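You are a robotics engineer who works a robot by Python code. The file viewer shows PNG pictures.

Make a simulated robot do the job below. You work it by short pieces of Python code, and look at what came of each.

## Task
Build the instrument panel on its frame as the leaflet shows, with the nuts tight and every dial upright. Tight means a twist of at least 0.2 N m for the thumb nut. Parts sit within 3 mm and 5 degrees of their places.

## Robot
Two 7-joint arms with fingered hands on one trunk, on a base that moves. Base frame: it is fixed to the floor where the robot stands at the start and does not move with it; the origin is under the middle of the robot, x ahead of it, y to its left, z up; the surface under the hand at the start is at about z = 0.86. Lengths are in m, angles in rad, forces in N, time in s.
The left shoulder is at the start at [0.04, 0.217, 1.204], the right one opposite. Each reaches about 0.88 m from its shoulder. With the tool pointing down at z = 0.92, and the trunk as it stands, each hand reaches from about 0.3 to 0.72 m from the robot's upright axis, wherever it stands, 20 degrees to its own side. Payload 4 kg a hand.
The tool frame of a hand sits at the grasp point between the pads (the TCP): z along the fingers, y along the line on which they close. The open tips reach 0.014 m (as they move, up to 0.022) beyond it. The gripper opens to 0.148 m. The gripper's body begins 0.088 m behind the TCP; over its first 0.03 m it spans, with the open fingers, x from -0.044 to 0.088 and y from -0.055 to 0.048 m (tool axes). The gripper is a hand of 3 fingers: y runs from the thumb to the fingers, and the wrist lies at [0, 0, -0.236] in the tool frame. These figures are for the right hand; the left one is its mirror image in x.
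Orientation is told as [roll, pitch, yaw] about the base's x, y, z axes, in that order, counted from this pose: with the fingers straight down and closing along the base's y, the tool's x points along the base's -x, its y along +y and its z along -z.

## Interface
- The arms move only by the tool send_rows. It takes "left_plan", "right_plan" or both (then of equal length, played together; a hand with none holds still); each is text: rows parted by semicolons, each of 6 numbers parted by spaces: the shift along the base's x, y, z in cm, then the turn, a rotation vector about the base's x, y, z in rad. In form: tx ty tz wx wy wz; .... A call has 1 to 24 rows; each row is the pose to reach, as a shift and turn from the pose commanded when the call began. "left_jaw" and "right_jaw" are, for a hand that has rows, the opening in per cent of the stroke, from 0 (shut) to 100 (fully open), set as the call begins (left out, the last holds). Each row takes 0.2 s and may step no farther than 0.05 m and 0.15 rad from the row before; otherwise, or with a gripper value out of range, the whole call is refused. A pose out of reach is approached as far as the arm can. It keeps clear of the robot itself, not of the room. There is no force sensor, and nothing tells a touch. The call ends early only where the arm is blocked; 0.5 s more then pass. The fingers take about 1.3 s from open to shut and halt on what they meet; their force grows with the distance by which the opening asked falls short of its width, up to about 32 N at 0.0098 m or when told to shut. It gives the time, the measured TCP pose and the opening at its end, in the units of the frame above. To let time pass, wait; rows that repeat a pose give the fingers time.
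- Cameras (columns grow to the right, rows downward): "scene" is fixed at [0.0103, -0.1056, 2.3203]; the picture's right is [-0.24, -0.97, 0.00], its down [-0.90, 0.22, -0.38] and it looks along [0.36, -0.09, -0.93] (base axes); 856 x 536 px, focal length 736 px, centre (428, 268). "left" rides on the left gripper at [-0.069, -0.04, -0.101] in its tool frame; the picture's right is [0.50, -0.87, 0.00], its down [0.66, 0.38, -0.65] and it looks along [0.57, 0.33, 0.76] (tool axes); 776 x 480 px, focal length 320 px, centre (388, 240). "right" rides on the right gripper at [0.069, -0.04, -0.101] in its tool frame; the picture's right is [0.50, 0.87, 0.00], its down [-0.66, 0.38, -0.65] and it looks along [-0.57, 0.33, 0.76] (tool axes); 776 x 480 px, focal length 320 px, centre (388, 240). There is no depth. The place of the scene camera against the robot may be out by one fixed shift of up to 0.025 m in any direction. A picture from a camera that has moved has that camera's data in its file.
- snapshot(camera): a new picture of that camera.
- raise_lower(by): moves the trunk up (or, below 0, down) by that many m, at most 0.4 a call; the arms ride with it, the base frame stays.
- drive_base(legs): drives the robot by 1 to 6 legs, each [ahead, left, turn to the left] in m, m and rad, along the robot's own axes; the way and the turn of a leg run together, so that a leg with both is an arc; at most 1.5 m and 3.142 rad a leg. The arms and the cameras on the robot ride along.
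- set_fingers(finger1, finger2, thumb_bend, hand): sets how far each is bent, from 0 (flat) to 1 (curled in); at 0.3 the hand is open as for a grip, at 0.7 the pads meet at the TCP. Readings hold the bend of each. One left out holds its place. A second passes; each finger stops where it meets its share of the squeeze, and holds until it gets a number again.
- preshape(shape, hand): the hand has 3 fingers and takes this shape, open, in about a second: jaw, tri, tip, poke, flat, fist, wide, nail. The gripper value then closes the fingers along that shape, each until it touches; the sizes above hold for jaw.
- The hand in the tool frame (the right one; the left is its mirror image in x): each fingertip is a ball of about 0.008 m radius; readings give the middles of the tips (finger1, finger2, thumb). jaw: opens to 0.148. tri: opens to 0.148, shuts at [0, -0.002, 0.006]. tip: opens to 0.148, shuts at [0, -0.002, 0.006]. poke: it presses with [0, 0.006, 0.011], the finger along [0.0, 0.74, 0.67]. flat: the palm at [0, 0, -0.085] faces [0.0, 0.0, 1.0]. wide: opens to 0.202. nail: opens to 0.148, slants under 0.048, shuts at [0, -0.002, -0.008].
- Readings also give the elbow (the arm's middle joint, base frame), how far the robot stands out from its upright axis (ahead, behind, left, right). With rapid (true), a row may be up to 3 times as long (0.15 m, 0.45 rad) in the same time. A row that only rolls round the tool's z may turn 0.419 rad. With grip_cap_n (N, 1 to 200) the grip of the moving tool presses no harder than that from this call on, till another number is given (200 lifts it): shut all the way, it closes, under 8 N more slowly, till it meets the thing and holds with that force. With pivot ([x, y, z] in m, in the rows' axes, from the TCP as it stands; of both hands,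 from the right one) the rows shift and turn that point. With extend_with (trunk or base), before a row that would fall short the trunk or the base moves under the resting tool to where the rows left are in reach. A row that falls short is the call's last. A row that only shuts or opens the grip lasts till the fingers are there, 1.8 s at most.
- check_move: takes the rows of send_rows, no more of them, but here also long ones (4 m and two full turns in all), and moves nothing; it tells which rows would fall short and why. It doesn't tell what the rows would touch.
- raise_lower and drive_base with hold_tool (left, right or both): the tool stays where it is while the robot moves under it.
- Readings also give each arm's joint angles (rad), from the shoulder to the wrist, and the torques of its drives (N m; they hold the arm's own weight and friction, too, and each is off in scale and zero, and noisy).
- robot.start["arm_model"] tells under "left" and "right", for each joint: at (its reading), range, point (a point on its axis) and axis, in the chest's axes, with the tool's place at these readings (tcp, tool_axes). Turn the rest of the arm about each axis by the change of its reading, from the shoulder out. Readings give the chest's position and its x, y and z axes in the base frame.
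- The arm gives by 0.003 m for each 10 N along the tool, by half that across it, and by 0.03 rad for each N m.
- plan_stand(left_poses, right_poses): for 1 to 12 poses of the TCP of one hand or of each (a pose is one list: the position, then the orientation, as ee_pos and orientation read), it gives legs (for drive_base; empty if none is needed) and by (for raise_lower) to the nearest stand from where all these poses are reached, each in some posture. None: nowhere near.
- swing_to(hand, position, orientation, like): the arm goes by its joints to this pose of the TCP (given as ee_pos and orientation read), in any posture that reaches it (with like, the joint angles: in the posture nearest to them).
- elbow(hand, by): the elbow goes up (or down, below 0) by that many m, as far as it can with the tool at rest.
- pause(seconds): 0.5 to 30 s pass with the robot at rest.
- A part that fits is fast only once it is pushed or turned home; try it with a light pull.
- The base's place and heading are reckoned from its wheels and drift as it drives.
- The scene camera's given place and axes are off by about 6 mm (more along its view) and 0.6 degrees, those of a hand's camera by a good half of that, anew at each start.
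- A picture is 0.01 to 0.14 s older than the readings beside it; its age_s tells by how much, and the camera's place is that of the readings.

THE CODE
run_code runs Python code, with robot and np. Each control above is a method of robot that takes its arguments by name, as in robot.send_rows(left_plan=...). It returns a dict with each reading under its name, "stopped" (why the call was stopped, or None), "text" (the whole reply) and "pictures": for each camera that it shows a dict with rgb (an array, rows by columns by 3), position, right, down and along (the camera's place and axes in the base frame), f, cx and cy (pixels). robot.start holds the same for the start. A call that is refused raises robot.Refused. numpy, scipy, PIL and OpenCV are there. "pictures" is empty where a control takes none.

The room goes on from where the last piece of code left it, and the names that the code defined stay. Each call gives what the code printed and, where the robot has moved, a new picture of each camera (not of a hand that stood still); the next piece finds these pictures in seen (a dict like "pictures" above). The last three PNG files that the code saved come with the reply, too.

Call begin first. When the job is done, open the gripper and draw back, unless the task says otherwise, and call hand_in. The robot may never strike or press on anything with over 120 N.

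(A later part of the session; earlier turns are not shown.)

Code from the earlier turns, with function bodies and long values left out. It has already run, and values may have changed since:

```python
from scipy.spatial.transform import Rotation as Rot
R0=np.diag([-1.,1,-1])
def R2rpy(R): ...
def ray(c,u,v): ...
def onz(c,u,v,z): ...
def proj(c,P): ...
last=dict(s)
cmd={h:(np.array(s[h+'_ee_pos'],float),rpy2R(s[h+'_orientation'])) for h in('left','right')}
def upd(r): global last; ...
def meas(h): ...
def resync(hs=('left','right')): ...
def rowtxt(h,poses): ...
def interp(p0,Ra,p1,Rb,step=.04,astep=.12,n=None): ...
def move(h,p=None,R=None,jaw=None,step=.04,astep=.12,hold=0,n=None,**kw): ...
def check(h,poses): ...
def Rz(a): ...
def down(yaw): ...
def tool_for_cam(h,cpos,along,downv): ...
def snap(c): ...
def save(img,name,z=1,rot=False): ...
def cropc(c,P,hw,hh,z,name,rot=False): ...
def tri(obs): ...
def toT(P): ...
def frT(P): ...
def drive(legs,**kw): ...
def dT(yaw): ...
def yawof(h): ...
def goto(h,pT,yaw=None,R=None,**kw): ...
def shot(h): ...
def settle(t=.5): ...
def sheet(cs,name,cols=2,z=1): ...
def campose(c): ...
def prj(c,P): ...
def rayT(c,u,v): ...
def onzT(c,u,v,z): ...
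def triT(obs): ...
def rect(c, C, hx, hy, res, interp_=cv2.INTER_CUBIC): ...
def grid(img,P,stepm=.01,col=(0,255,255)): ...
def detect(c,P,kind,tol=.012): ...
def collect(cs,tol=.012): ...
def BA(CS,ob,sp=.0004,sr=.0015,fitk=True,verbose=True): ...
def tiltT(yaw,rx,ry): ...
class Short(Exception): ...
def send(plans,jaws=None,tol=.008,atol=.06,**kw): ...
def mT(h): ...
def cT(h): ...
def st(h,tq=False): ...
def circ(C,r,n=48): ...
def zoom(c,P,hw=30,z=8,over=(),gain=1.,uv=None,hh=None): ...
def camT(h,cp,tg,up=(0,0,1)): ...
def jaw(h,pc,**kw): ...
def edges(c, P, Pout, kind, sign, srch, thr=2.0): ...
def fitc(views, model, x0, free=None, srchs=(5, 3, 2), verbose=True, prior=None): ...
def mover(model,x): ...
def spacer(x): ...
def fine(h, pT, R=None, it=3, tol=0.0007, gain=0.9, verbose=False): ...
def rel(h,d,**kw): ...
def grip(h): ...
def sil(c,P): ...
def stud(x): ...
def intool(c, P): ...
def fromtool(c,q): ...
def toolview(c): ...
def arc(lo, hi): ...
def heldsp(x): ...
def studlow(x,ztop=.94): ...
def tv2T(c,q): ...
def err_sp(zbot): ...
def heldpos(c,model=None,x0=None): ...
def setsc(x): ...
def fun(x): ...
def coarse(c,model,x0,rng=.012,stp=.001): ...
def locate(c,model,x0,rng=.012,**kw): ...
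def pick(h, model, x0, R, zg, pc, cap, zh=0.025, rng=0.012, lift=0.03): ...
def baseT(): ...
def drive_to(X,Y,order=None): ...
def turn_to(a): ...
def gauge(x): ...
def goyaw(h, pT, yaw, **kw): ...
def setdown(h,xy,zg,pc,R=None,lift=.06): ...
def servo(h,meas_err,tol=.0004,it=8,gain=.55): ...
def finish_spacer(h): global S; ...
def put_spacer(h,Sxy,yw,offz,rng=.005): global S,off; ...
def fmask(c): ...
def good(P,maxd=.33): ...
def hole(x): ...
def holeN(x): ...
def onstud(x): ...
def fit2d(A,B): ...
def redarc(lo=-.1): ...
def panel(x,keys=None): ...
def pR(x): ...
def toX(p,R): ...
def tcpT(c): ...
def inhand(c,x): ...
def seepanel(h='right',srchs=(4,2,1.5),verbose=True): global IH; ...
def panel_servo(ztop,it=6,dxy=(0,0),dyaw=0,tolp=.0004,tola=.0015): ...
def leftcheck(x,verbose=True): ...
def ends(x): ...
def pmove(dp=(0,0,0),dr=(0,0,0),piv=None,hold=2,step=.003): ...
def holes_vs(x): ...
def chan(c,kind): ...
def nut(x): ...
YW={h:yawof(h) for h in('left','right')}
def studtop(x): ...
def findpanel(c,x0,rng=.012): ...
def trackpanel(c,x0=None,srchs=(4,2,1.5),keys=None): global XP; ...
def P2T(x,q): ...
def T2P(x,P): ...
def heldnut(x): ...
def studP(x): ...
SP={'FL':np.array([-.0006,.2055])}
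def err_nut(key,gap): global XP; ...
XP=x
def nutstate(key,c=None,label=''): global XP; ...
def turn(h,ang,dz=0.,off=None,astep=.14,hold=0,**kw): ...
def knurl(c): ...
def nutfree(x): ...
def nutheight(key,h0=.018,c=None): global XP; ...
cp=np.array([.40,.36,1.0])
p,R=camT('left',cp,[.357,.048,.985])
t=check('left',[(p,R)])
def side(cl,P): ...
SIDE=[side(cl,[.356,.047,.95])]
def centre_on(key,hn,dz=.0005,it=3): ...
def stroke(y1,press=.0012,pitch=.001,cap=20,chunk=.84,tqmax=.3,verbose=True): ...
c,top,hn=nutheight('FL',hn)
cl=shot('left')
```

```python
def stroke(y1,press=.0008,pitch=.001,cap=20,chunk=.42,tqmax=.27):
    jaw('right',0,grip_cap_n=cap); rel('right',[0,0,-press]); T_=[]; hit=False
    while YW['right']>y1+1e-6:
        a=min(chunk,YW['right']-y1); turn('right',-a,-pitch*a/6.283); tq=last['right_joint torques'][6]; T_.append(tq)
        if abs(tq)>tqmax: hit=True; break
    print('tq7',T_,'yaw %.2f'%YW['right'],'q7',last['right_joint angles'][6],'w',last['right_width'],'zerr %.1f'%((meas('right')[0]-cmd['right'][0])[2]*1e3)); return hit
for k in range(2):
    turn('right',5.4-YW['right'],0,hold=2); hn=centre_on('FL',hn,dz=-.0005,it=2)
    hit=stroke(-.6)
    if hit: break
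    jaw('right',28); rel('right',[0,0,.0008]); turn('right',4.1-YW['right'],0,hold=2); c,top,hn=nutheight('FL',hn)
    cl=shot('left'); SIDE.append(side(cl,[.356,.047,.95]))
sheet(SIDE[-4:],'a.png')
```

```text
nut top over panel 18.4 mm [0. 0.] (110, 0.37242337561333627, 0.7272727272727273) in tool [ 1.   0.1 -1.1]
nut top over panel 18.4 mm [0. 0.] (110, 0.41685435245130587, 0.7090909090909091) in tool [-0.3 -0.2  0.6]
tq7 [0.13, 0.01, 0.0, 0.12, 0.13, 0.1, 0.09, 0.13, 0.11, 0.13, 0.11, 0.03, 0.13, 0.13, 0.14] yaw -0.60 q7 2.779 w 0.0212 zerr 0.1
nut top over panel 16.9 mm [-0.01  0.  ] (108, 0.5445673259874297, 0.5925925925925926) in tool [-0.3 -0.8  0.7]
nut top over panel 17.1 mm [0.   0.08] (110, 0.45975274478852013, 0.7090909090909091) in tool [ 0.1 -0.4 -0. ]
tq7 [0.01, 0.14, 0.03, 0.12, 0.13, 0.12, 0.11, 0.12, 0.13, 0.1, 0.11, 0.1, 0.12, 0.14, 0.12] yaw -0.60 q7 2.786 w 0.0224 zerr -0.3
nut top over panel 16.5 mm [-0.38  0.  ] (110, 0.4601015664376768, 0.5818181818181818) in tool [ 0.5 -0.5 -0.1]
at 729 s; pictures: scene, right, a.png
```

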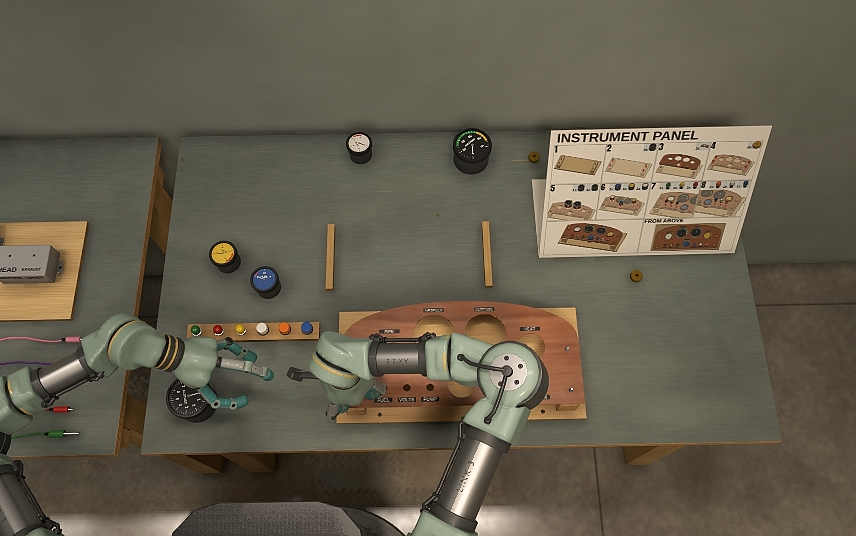

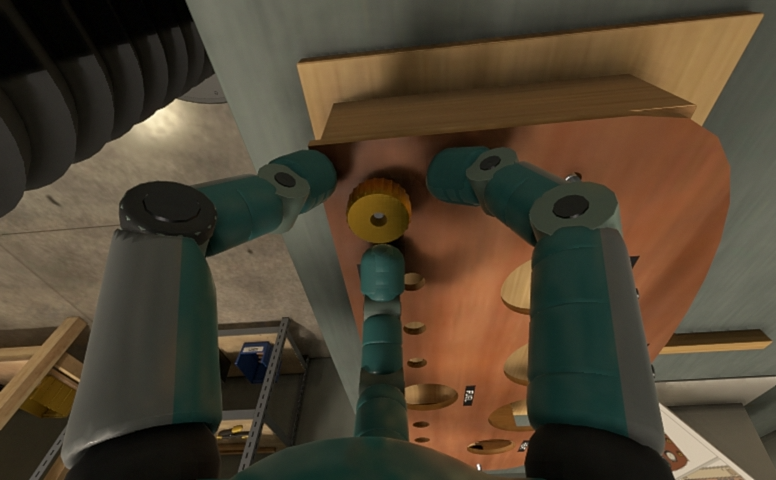

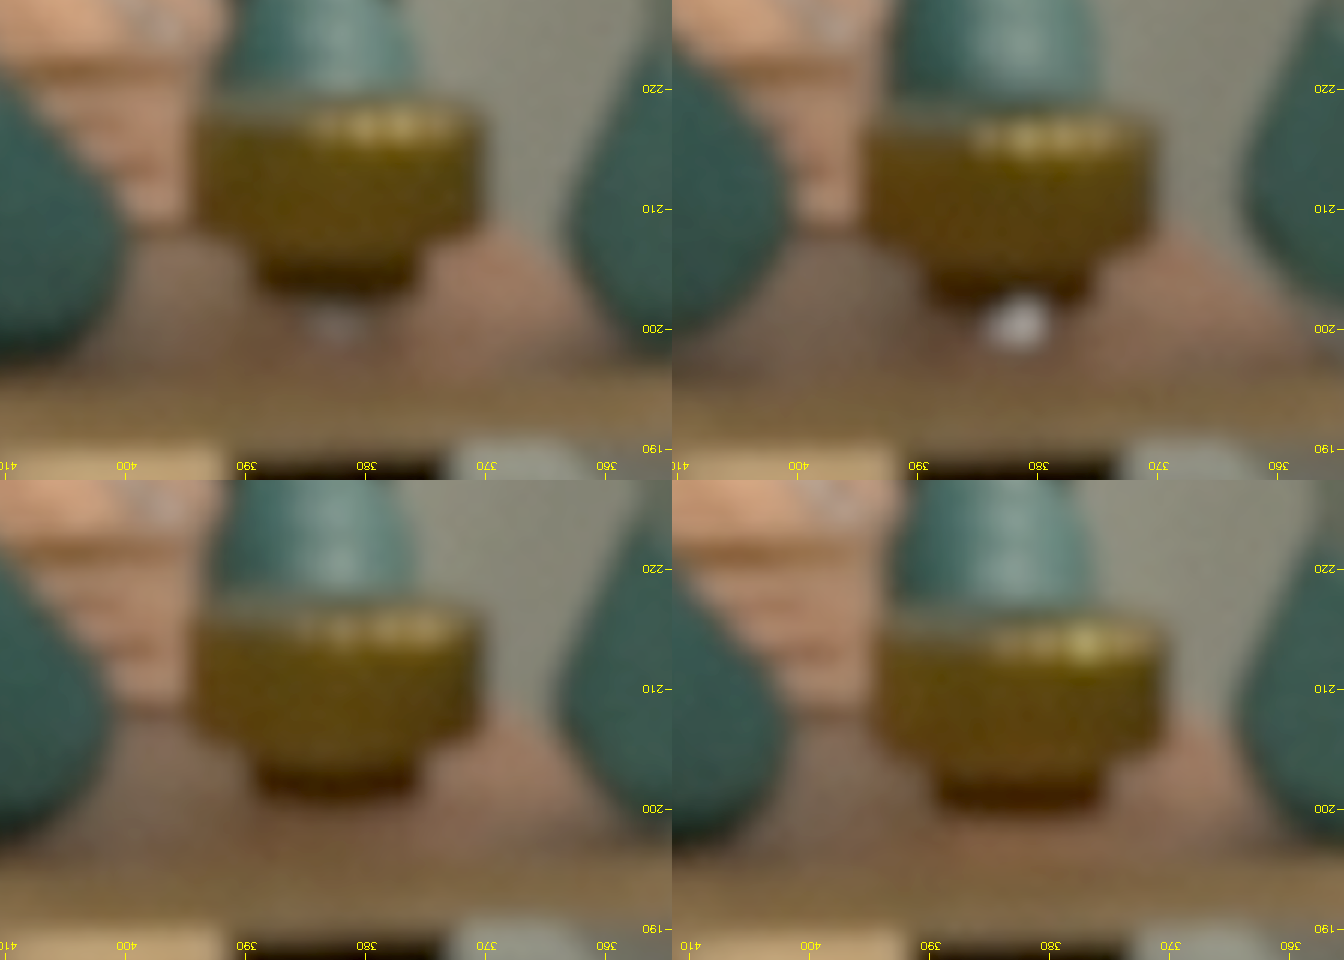

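```python
for k in range(3):
    turn('right',5.4-YW['right'],0,hold=2); hn=centre_on('FL',hn,dz=-.0005,it=2)
    hit=stroke(-.6,tqmax=.22)
    if hit: break
    jaw('right',28); rel('right',[0,0,.0008]); turn('right',4.1-YW['right'],0,hold=2); c,top,hn=nutheight('FL',hn)
    cl=shot('left'); SIDE.append(side(cl,[.356,.047,.95]))
sheet(SIDE[-2:],'a.png'); st('right',1); grip('right')
```

```text
nut top over panel 14.8 mm [ 1.07 -1.76] (110, 0.43901331580978054, 0.7636363636363637) in tool [-1.   0.6 -0.1]
nut top over panel 15.4 mm [ 0.66 -1.51] (110, 0.46285253982429636, 0.7454545454545455) in tool [-0.3 -0.2  0. ]
STOPPED: stopped in row 3 (right hand): the arm was blocked; the commanded pose is now the measured one
right T [0.3662 0.0443 0.9569] yaw 1.958 err mm [ 8.3 -4.2  1.8] mrad [ -2. -16. 338.] w 0.0015 q [1.623, 0.595, -1.644, 2.073, -2.149, 1.826, 0.513]
clock: 744.5
left_ee_pos: [0.4239, 0.1419, 0.9881]
left_orientation: [0.486, 0.681, 1.909]
left_width: 0.0736
left_shape: jaw
left_bend: [0.5, 0.5, 0.5]
left_fingertips: [[-0.039, 0.0226, 0.0062], [0.0383, 0.0229, 0.0061], [0.0002, -0.045, 0.0061]]
left_joint angles: [1.335, 0.831, -1.386, 1.944, -1
Traceback (most recent call last):
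  File "code91", line 4, in <module>
    hit=stroke(-.6,tqmax=.22)
  File "code90", line 5, in stroke
    a=min(chunk,YW['right']-y1); turn('right',-a,-pitch*a/6.283); tq=last['right_joint torques'][6]; T_.append(tq)
                                 ~~~~^^^^^^^^^^^^^^^^^^^^^^^^^^^
  File "code85", line 7, in turn
    return send({h:ps+[ps[-1]]*hold},{h:kw.pop('jaw',None)},**kw)
  File "code18", line 21, in send
    print(r['text'][:300]); resync(list(plans)); raise Short()
                                                 ^^^^^^^^^^^^^
Short
at 745 s; pictures: scene, right
```

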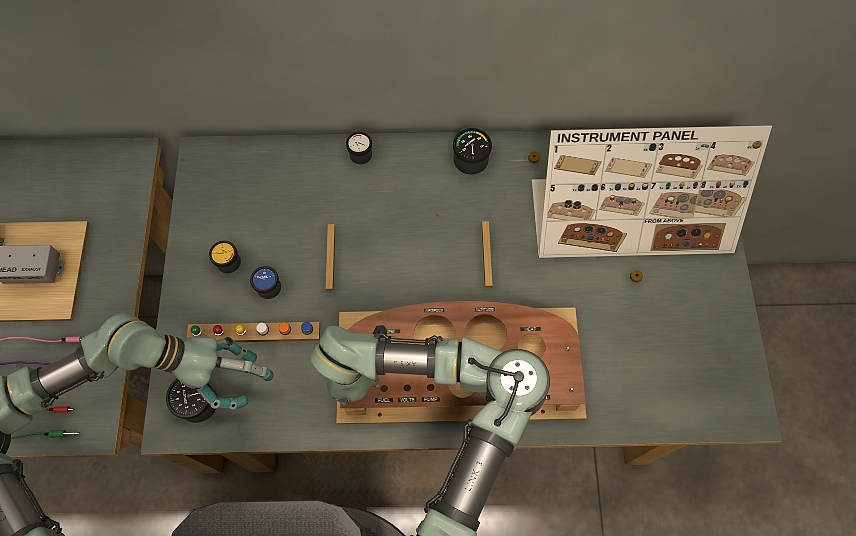

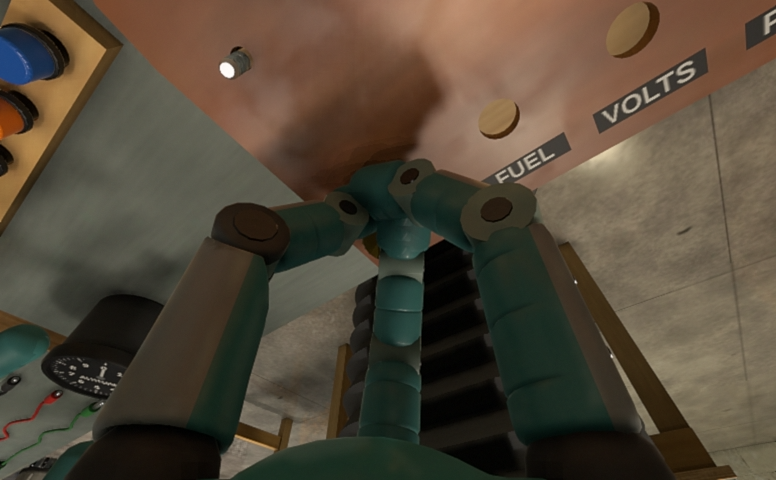

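```python
st('right',1); grip('right'); cl=shot('left'); a=side(cl,[.356,.047,.95])
resync('right'); YW['right']=1.958
rel('right',[.004,-.002,.022],step=.005,hold=1); jaw('right',28); st('right',1)
cl=shot('left'); b=side(cl,[.356,.047,.95]); sheet([a,b],'a.png')
```

```text
right T [0.3662 0.0443 0.9569] yaw 1.958 err mm [0. 0. 0.] mrad [0. 0. 0.] w 0.0015 q [1.623, 0.595, -1.644, 2.073, -2.149, 1.826, 0.513] tq [10.32, -2.32, 5.08, 2.91, 2.37, 0.71, -0.04]
right w 0.0015 bend [0.74, 0.79, 0.71] tips [[0.0073, -0.0093, -0.0014], [0.0118, 0.0024, -0.0052], [0.0008, -0.0039, 0.0041]]
right T [0.3654 0.0426 0.9785] yaw 1.966 err mm [-4.8  0.3 -0.4] mrad [-3. 10.  8.] w 0.0408 q [1.667, 0.599, -1.627, 2.063, -2.103, 1.855, 0.475] tq [13.17, -0.42, 6.93, 0.42, 0.08, -0.19, 0.04]
at 748 s; pictures: scene, right, a.png
```

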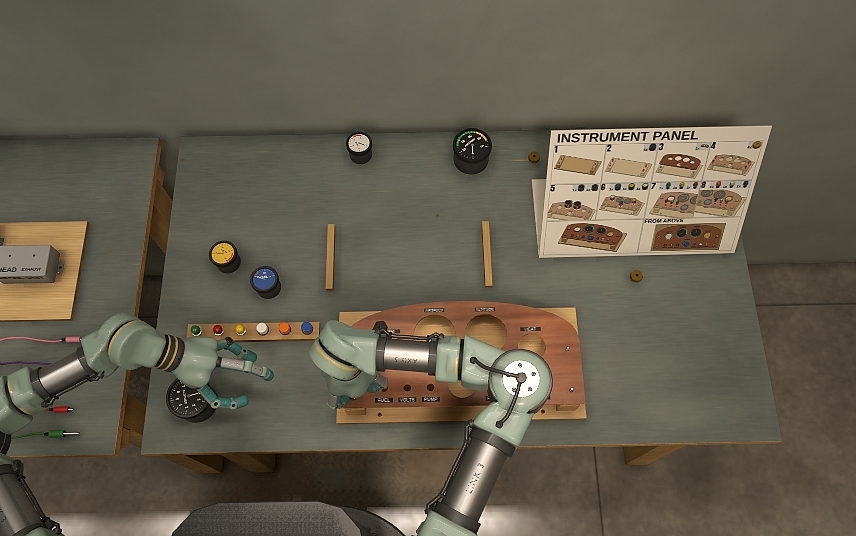

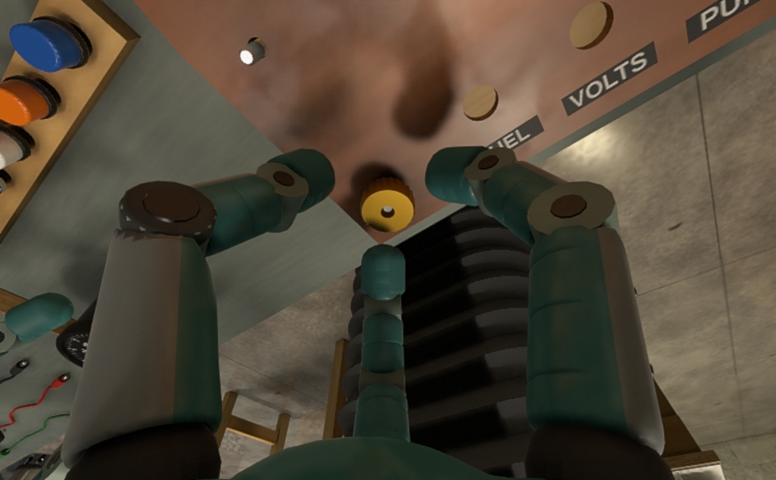

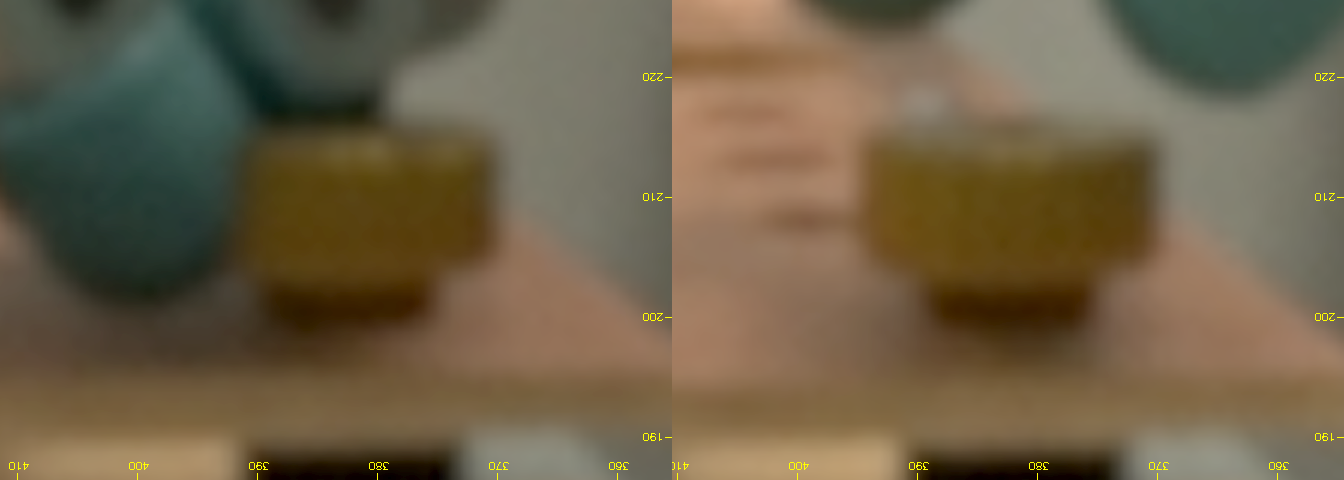

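```python
goyaw('right',[.3575,.048,.975],4.6,hold=1)
c=shot('right'); XP=findpanel(c,XP,.004); XP=trackpanel(c)
def nutheight(key,h0=.018,c=None,fix=False):
    global XP
    c=c or shot('right'); x=trackpanel(c); XP=x.copy()
    def m(y): return nutfree(P2T(x,[SP[key][0]+y[1],SP[key][1]+y[2],y[0]]))
    y=fitc([c],m,[h0,0,0],free=[1,2] if fix else [0],srchs=(5,3,2),verbose=False)
    top=P2T(x,[SP[key][0]+y[1],SP[key][1]+y[2],y[0]]); print('nut top over panel %.1f mm'%(y[0]*1e3),np.round(y[1:]*1e3,2),np.round(fitc.info,2),'in tool',np.round(R0@intool(c,top)*1e3,1))
    nutheight.pic=zoom(c,top,50,6,mover(m,y),gain=1.5)
    return c,top,y[0]
c,top,hn=nutheight('FL',.016); rel('right',top+[0,0,.002]-tcpT(c)[0],step=.006,hold=1)
hn=centre_on('FL',hn,dz=-.001,it=3)
def defl():
    t=np.array(last['right_fingertips']); a=np.radians([30,150,270]); rad=t[:,0]*np.cos(a)+t[:,1]*np.sin(a); tan=-t[:,0]*np.sin(a)+t[:,1]*np.cos(a)
    return rad,tan,t[:,2]
def log():
    rad,tan,z=defl(); print('yaw %.2f tq7 %.2f w %.4f'%(YW['right'],last['right_joint torques'][6],last['right_width']),'rad',np.round(rad*1e3,1),'tan',np.round(tan*1e3,1),'z',np.round(z*1e3,1),'err',np.round(toT(meas('right')[0]-cmd['right'][0])*1e3,1),'yawerr %.3f'%Rot.from_matrix(meas('right')[1]@cmd['right'][1].T).as_rotvec()[2]); return last['right_joint torques'][6],tan.mean(),z.mean(),rad.mean()
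jaw('right',0,grip_cap_n=200); settle(); log(); W=[knurl(shot('right'))]
for k in range(5):
    turn('right',-.07); tq,tn,z,rd=log(); W.append(knurl(shot('right')))
    if tq>.4 or abs(tn)>.0035 or z<.002: break
sheet(W,'a.png',3,1.5)
```

```text
fit [ 0.3574 -0.1567  0.9425 -0.001  -0.0029  0.0035] n 318 med 0.19 in 0.90
nut top over panel 16.2 mm [0. 0.] [107.     0.51   0.68] in tool [  1.1   2.4 -16.3]
nut top over panel 16.1 mm [0. 0.] [107.     0.51   0.63] in tool [-0.1 -0.2 -2. ]
nut top over panel 16.1 mm [0. 0.] [108.     0.59   0.58] in tool [ 0.5 -0.2  0. ]
nut top over panel 16.0 mm [0. 0.] [106.     0.42   0.59] in tool [0.1 0.4 0.1]
yaw 4.60 tq7 0.10 w 0.0144 rad [15.5 14.1 14.6] tan [-0.4 -0.3  0.2] z [6.1 5.  5.3] err [-3.3  1.8  0.6] yawerr 0.002
yaw 4.53 tq7 0.02 w 0.0144 rad [13.7 13.7 14.6] tan [-2.5 -1.5  0.2] z [6.2 5.4 5.3] err [-3.3  1.9  0.5] yawerr 0.002
yaw 4.46 tq7 0.08 w 0.0137 rad [14.4 13.  14.6] tan [-3.9 -1.6  0.2] z [6.  4.5 5.3] err [-3.1  1.4  0.6] yawerr 0.007
yaw 4.39 tq7 0.09 w 0.0136 rad [14.  12.4 14.6] tan [-4.6 -4.1  0.2] z [4.9 4.8 5.3] err [-3.3  1.3  0.6] yawerr 0.008
yaw 4.32 tq7 -0.03 w 0.0135 rad [13.2 11.4 14.6] tan [-6.1 -6.9  0.2] z [4.6 3.8 5.3] err [-3.6  1.9  0.3] yawerr 0.007
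at 762 s; pictures: scene, right, a.png
```

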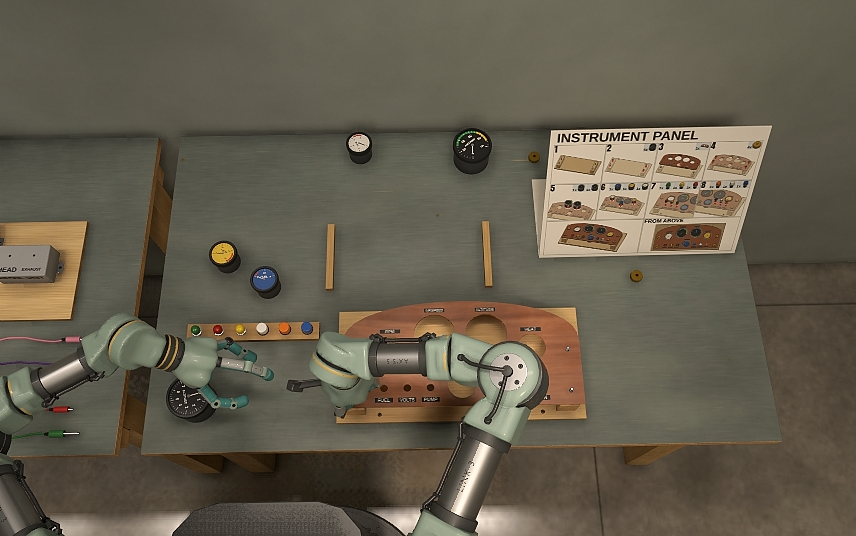

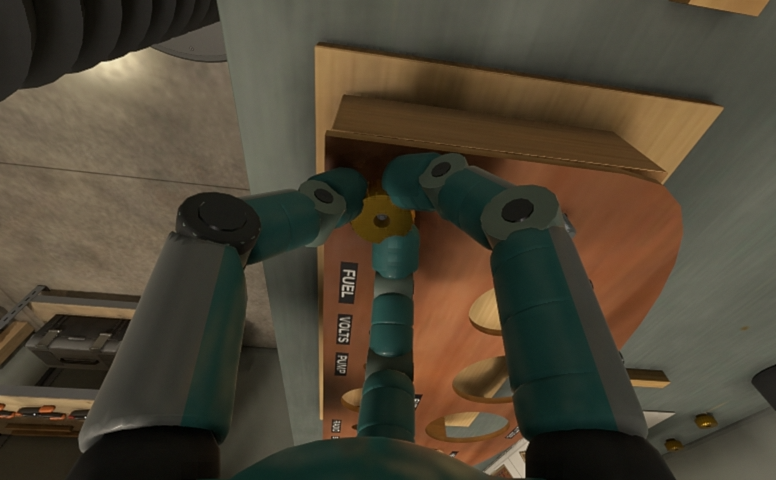

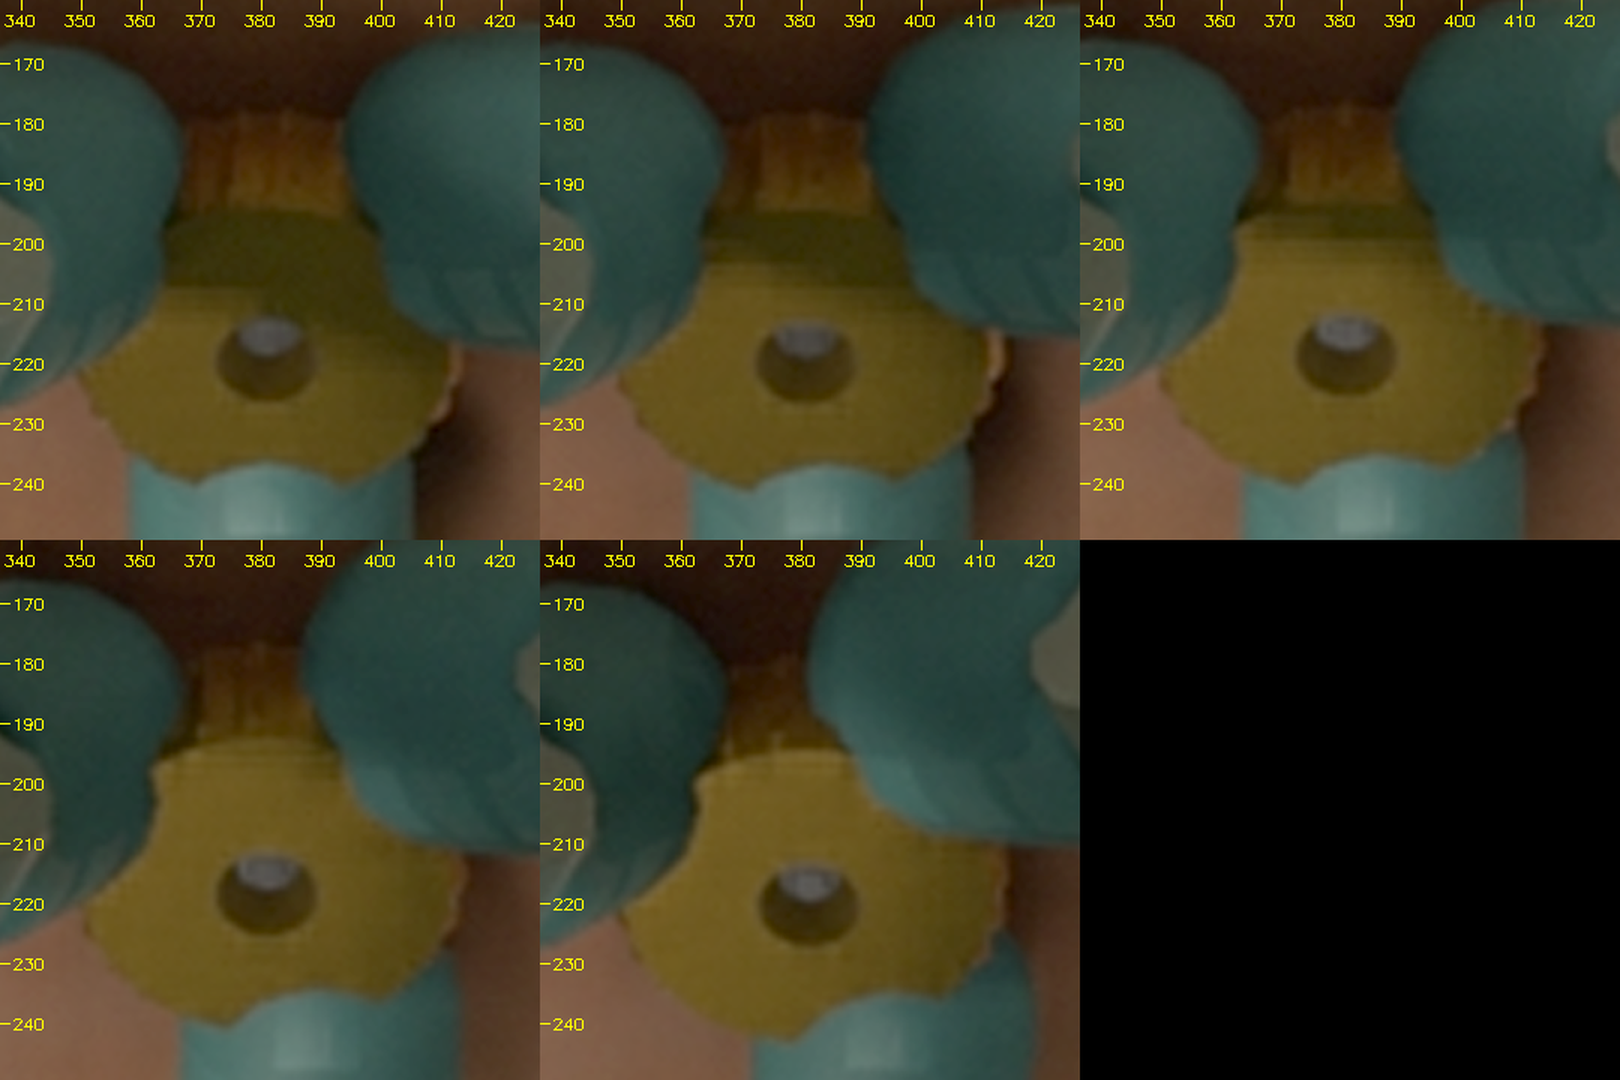

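```python
turn('right',.28); log(); jaw('right',28); settle(); log()
def trial(cap,n=5,stp=-.06,pre=0.):
    jaw('right',0,grip_cap_n=cap); settle(); log(); W=[knurl(shot('right'))]; tot=0
    for k in range(n):
        turn('right',stp); tot+=stp; tq,tn,z,rd=log(); W.append(knurl(shot('right')))
        if tq>.45 or abs(tn)>.0035 or z<.002: break
    settle(1); log()
    jaw('right',28); turn('right',-tot,hold=1); return W
for cap in(8,15):
    hn=centre_on('FL',hn,dz=-.001,it=2); print('cap',cap); W=trial(cap); sheet(W,'t%d.png'%cap,3,1.3)
```

```text
right T [0.3508 0.0483 0.9558] yaw -1.688 err mm [-9.  2. -1.] mrad [-0.  8. -5.] w 0.0121 q [1.836, 0.55, -1.929, 2.093, -1.915, 1.513, -1.981]
clock: 762.6
left_ee_pos: [0.4232, 0.1412, 0.9891]
left_orientation: [0.489, 0.679, 1.909]
left_width: 0.0736
left_shape: jaw
left_bend: [0.5, 0.5, 0.5]
left_fingertips: [[-0.039, 0.0226, 0.0062], [0.0383, 0.0229, 0.0061], [0.0002, -0.045, 0.0061]]
left_joint angles: [1.333, 0.826, -1.388, 1.934, -1
Traceback (most recent call last):
  File "code94", line 2, in <module>
    turn('right',.28); log(); jaw('right',28); settle(); log()
    ~~~~^^^^^^^^^^^^^
  File "code85", line 7, in turn
    return send({h:ps+[ps[-1]]*hold},{h:kw.pop('jaw',None)},**kw)
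  File "code18", line 21, in send
    print(r['text'][:300]); resync(list(plans)); raise Short()
                                                 ^^^^^^^^^^^^^
Short
at 763 s; pictures: scene, right
```

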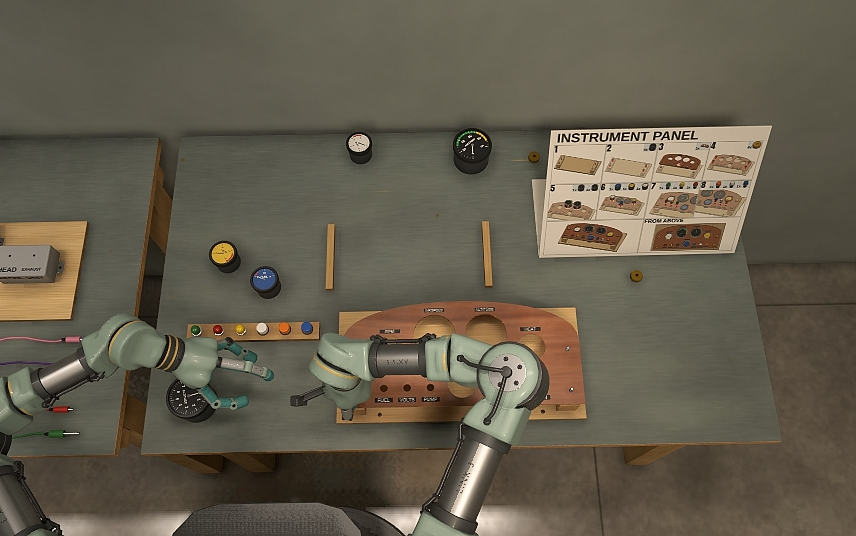

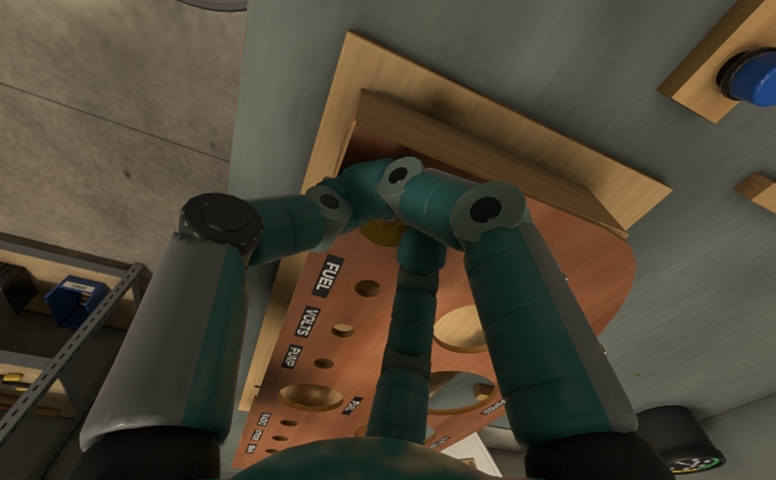

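```python
YW['right']=4.60
jaw('right',30,grip_cap_n=15)
rel('right',[0,0,.02])
st('right',True)
import inspect
```

```text
right T [0.3557 0.0482 0.975 ] yaw -1.681 err mm [ 4.8 -0.  -0.8] mrad [ -0. -11.   7.] w 0.0454 q [1.876, 0.553, -1.911, 2.093, -1.885, 1.536, -2.007] tq [13.3, -1.4, 6.78, -0.33, 0.19, -0.1, -0.02]
at 765 s; pictures: scene, right
```

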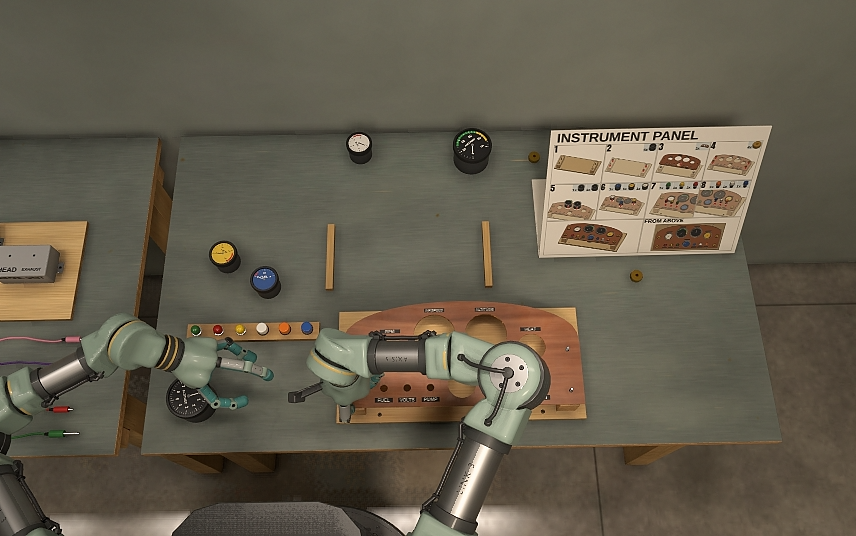

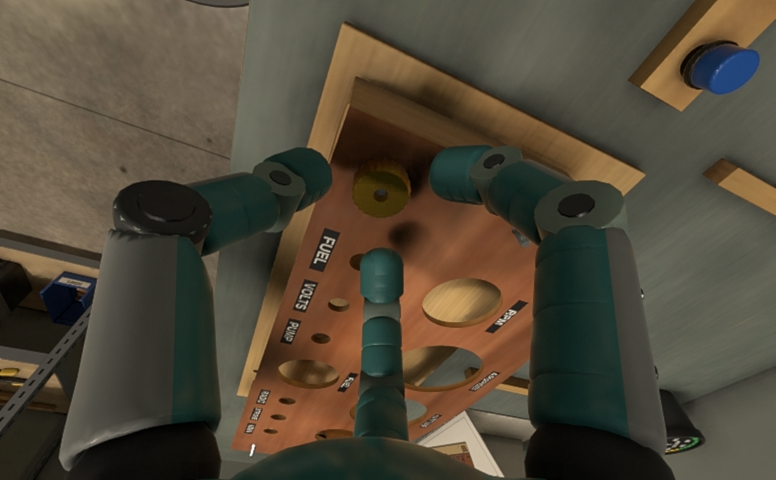

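```python
hn=centre_on('FL',.016,dz=.012)
hn=centre_on('FL',hn,dz=-.001)
print(XP)
def tqs(n=6,h='right'):
    v=[]
    for i in range(n):
        move(h); v.append(last[h+'_joint torques'])
    v=np.array(v); return v.mean(0),v.std(0)
print(tqs())
jaw('right',0,grip_cap_n=10); settle(); log(); print(tqs())
print(last['text'])
```

```text
nut top over panel 16.5 mm [0. 0.] [107.    0.4   0.7] in tool [  0.1  -0.3 -17.1]
nut top over panel 16.5 mm [0. 0.] [106.     0.51   0.68] in tool [ -0.4  -0.9 -13.9]
nut top over panel 16.5 mm [0. 0.] [104.     0.52   0.65] in tool [  0.8  -0.  -11.7]
nut top over panel 16.7 mm [0. 0.] [107.     0.52   0.7 ] in tool [  0.7  -0.1 -12.5]
nut top over panel 16.4 mm [0. 0.] [108.     0.63   0.53] in tool [-1.2  0.4 -2.1]
nut top over panel 16.4 mm [0. 0.] [108.    0.5   0.6] in tool [0.1 0.5 0.3]
[ 0.3561 -0.1569  0.9412 -0.002  -0.0023  0.0015]
(array([12.91  , -0.7883,  6.5217,  0.09  ,  0.1117, -0.1717,  0.0433]), array([0.0572, 0.1422, 0.0398, 0.0698, 0.0037, 0.0037, 0.016 ]))
yaw 4.60 tq7 0.03 w 0.0210 rad [17.3 17.9 17.2] tan [0.4 0.2 0. ] z [5.5 4.8 5.4] err [ 4.5  0.6 -0.5] yawerr 0.009
(array([14.0183, -0.2533,  7.0033, -0.685 , -0.44  , -0.2017,  0.0317]), array([0.0318, 0.0685, 0.0229, 0.0335, 0.0058, 0.0069, 0.0069]))
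clock: 773.9
left_ee_pos: [0.4248, 0.1413, 0.9877]
left_orientation: [0.489, 0.679, 1.909]
left_width: 0.0736
left_shape: jaw
left_bend: [0.5, 0.5, 0.5]
left_fingertips: [[-0.039, 0.0226, 0.0062], [0.0383, 0.0229, 0.0061], [0.0002, -0.045, 0.0061]]
left_joint angles: [1.333, 0.827, -1.388, 1.937, -1.515, 1.161, 1.021]
left_joint torques: [15.37, 2.94, 5.95, 2.93, 0.25, 0.12, 0.02]
left_elbow: [0.3807, 0.5625, 1.1393]
right_ee_pos: [0.3566, -0.0321, 0.9566]
right_orientation: [0.0, 0.0, -1.906]
right_width: 0.021
right_shape: jaw
right_bend: [0.65, 0.65, 0.65]
right_fingertips: [[0.0148, 0.009, 0.0055], [-0.0156, 0.0088, 0.0048], [0.0, -0.0172, 0.0054]]
right_joint angles: [1.841, 0.55, -1.929, 2.094, -1.918, 1.513, -1.984]
right_joint torques: [14.03, -0.33, 6.99, -0.64, -0.44, -0.2, 0.04]
right_elbow: [0.238, -0.2789, 1.2763]
right joints allow a turn about the tool's z of: [5.585, -1.047]
trunk travel left (down, up): [-0.368, 0.138]
robot x, y, heading: [-0.0202, 0.1779, -0.225]
stands out: [0.519, 0.276, 0.536, 0.454]
chest position: [-0.0139, 0.1774, 1.1961]
chest axes: [[0.9739, -0.2269, -0.0042], [0.2269, 0.9739, -0.0006], [0.0042, -0.0003, 1.0]]
at 774 s; pictures: scene, right
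```

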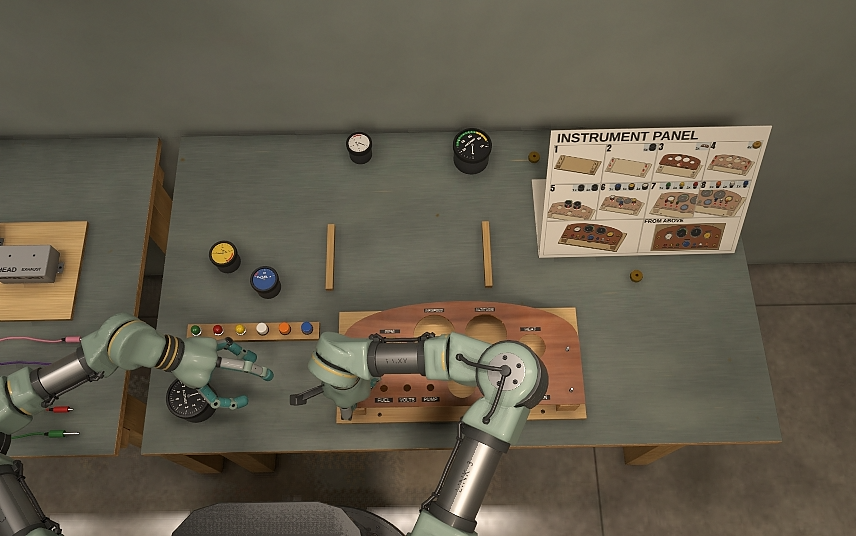

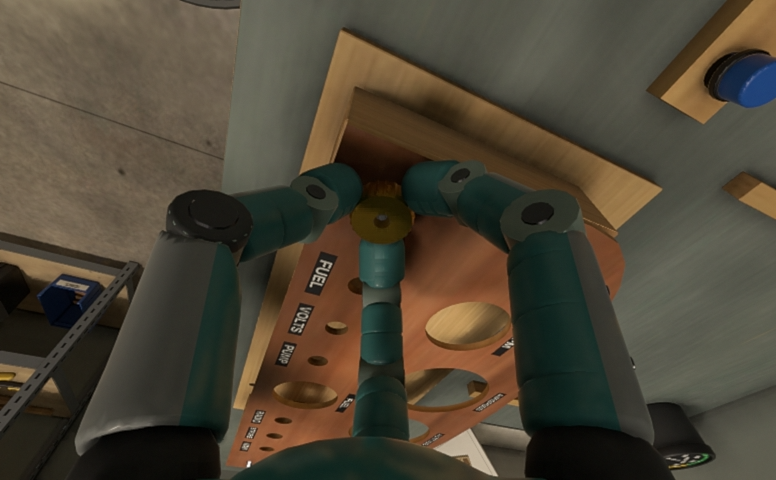

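```python
def trial(cap,step=.04,n=10,tanmax=.004,zmax=.003):
    jaw('right',0,grip_cap_n=cap); settle(.3); t0,tan0,z0,r0=log()
    out=[]
    for i in range(n):
        turn('right',-step,hold=1); t,tan,z,r=log(); out.append(t)
        rad,tn,zz=defl()
        if np.abs(tn).max()>tanmax or rad.mean()<r0-.002: break
    return out
resync(['right'])
trial(10)
```

```text
Traceback (most recent call last):
  File "code97", line 10, in <module>
    trial(10)
    ~~~~~^^^^
  File "code97", line 2, in trial
    jaw('right',0,grip_cap_n=cap); settle(.3); t0,tan0,z0,r0=log()
                                   ~~~~~~^^^^
  File "code13", line 9, in settle
    def settle(t=.5): return upd(robot.pause(seconds=t))
                                 ~~~~~~~~~~~^^^^^^^^^^^
Refused: 0.3 is not a number from 0.5 to 30
at 774 s; pictures: scene
```

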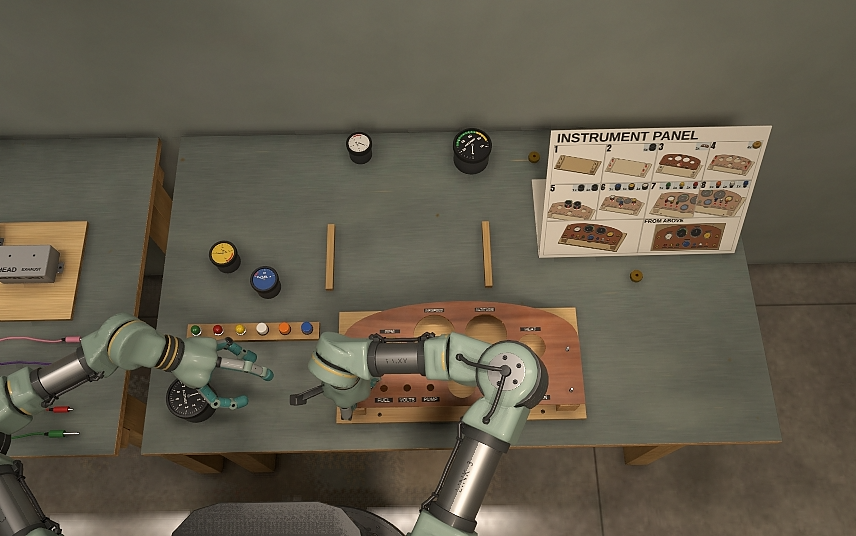

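```python
def trial(cap,step=.04,n=10,tanmax=.004,zmax=.003):
    jaw('right',0,grip_cap_n=cap); settle(.5); t0,tan0,z0,r0=log()
    out=[]
    for i in range(n):
        turn('right',-step,hold=1); t,tan,z,r=log(); out.append(t)
        rad,tn,zz=defl()
        if np.abs(tn).max()>tanmax or rad.mean()<r0-.002: break
    return out
trial(10)
```

```text
yaw 4.60 tq7 0.03 w 0.0204 rad [19.5 17.9 17.2] tan [0.3 0.2 0. ] z [6.  4.8 5.4] err [ 0.1 -0.1  0.2] yawerr 0.000
yaw 4.56 tq7 0.09 w 0.0207 rad [17.6 17.9 17.2] tan [-1.6  0.2  0. ] z [6.1 4.8 5.4] err [-0.1 -0.2  0.4] yawerr 0.004
yaw 4.52 tq7 0.16 w 0.0202 rad [17.6 19.6 17.2] tan [-1.6 -0.3  0. ] z [6.1 4.6 5.4] err [-0.1 -0.4  0.5] yawerr 0.004
yaw 4.48 tq7 0.21 w 0.0206 rad [19.1 18.  17.2] tan [-1.2 -0.6  0. ] z [6.6 5.1 5.4] err [-0.1 -0.5  0.5] yawerr 0.007
yaw 4.44 tq7 0.26 w 0.0206 rad [19.1 18.  17.2] tan [-1.2 -0.6  0. ] z [6.6 5.1 5.4] err [-0.1 -0.6  0.2] yawerr 0.009
yaw 4.40 tq7 0.33 w 0.0206 rad [18.7 18.  17.2] tan [-0.4 -0.6  0. ] z [4.7 5.1 5.4] err [-0.2 -0.6  0.2] yawerr 0.009
yaw 4.36 tq7 0.36 w 0.0205 rad [18.1 19.5 17.2] tan [-1.1  0.   0. ] z [4.2 5.1 5.4] err [-0.1 -0.2  0.2] yawerr 0.009
yaw 4.32 tq7 0.33 w 0.0204 rad [17.4 18.6 17.2] tan [-0.1  0.9  0. ] z [5.3 5.1 5.4] err [-0.2 -0.   0.3] yawerr 0.010
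yaw 4.28 tq7 0.29 w 0.0202 rad [17.4 18.6 17.2] tan [-0.1  0.9  0. ] z [5.3 5.1 5.4] err [-0.1 -0.1  0.4] yawerr 0.010
yaw 4.24 tq7 0.36 w 0.0202 rad [17.4 18.6 17.2] tan [-0.1  0.9  0. ] z [5.3 5.1 5.4] err [-0.1 -0.   0.2] yawerr 0.013
yaw 4.20 tq7 0.40 w 0.0202 rad [17.4 18.6 17.2] tan [-0.1  0.9  0. ] z [5.3 5.1 5.4] err [-0.1 -0.   0.1] yawerr 0.011
at 781 s; pictures: scene, right
```

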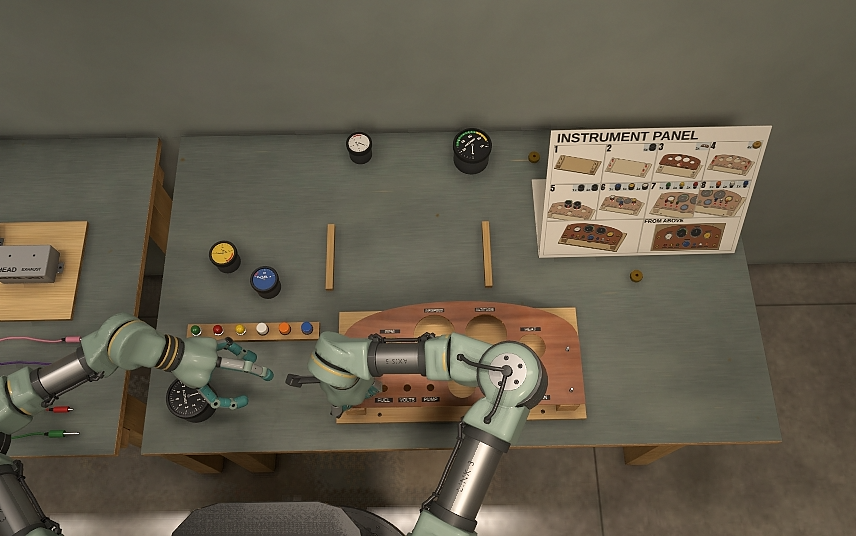

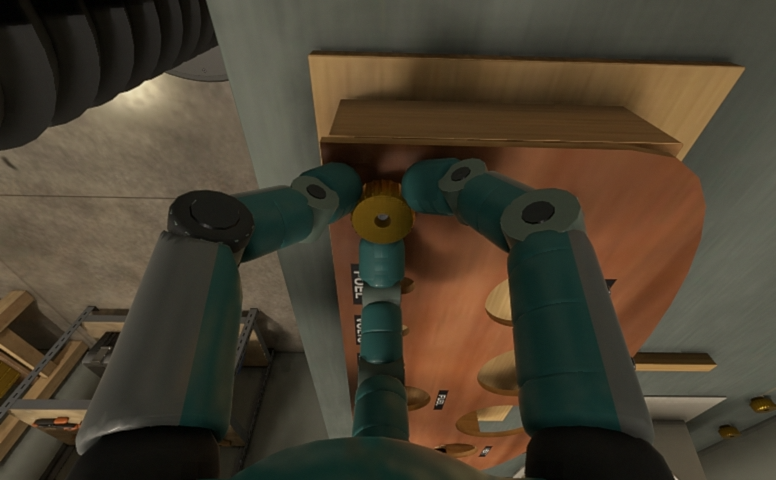

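```python
def trial(cap,step=.04,n=10,tanmax=.004,tqmax=.46):
    jaw('right',0,grip_cap_n=cap); settle(.5); t0,tan0,z0,r0=log()
    out=[]
    for i in range(n):
        turn('right',-step,hold=1); t,tan,z,r=log(); out.append(t)
        rad,tn,zz=defl()
        if np.abs(tn).max()>tanmax or rad.mean()<r0-.002 or t>tqmax: break
    return out
trial(13,n=6)
print(tqs(4)[0][6])
jaw('right',30); print(tqs(4)[0][6]); rel('right',[0,0,.03],step=.01)
cl=shot('left'); 
P=P2T(XP,[*SP['FL'],.007])
save(zoom(cl,P,45,10,gain=1.8),'a.png')
```

```text
yaw 4.20 tq7 0.35 w 0.0210 rad [17.4 18.6 17.2] tan [-0.1  0.9  0. ] z [5.3 5.1 5.4] err [-0.2  0.1 -0.1] yawerr 0.010
yaw 4.16 tq7 0.24 w 0.0208 rad [17.  17.4 14.4] tan [ 1.6  4.6 -0.4] z [5.1 3.4 4.9] err [-0.6 -0.2  0.9] yawerr 0.005
0.1125
0.04
at 788 s; pictures: scene, right, a.png
```

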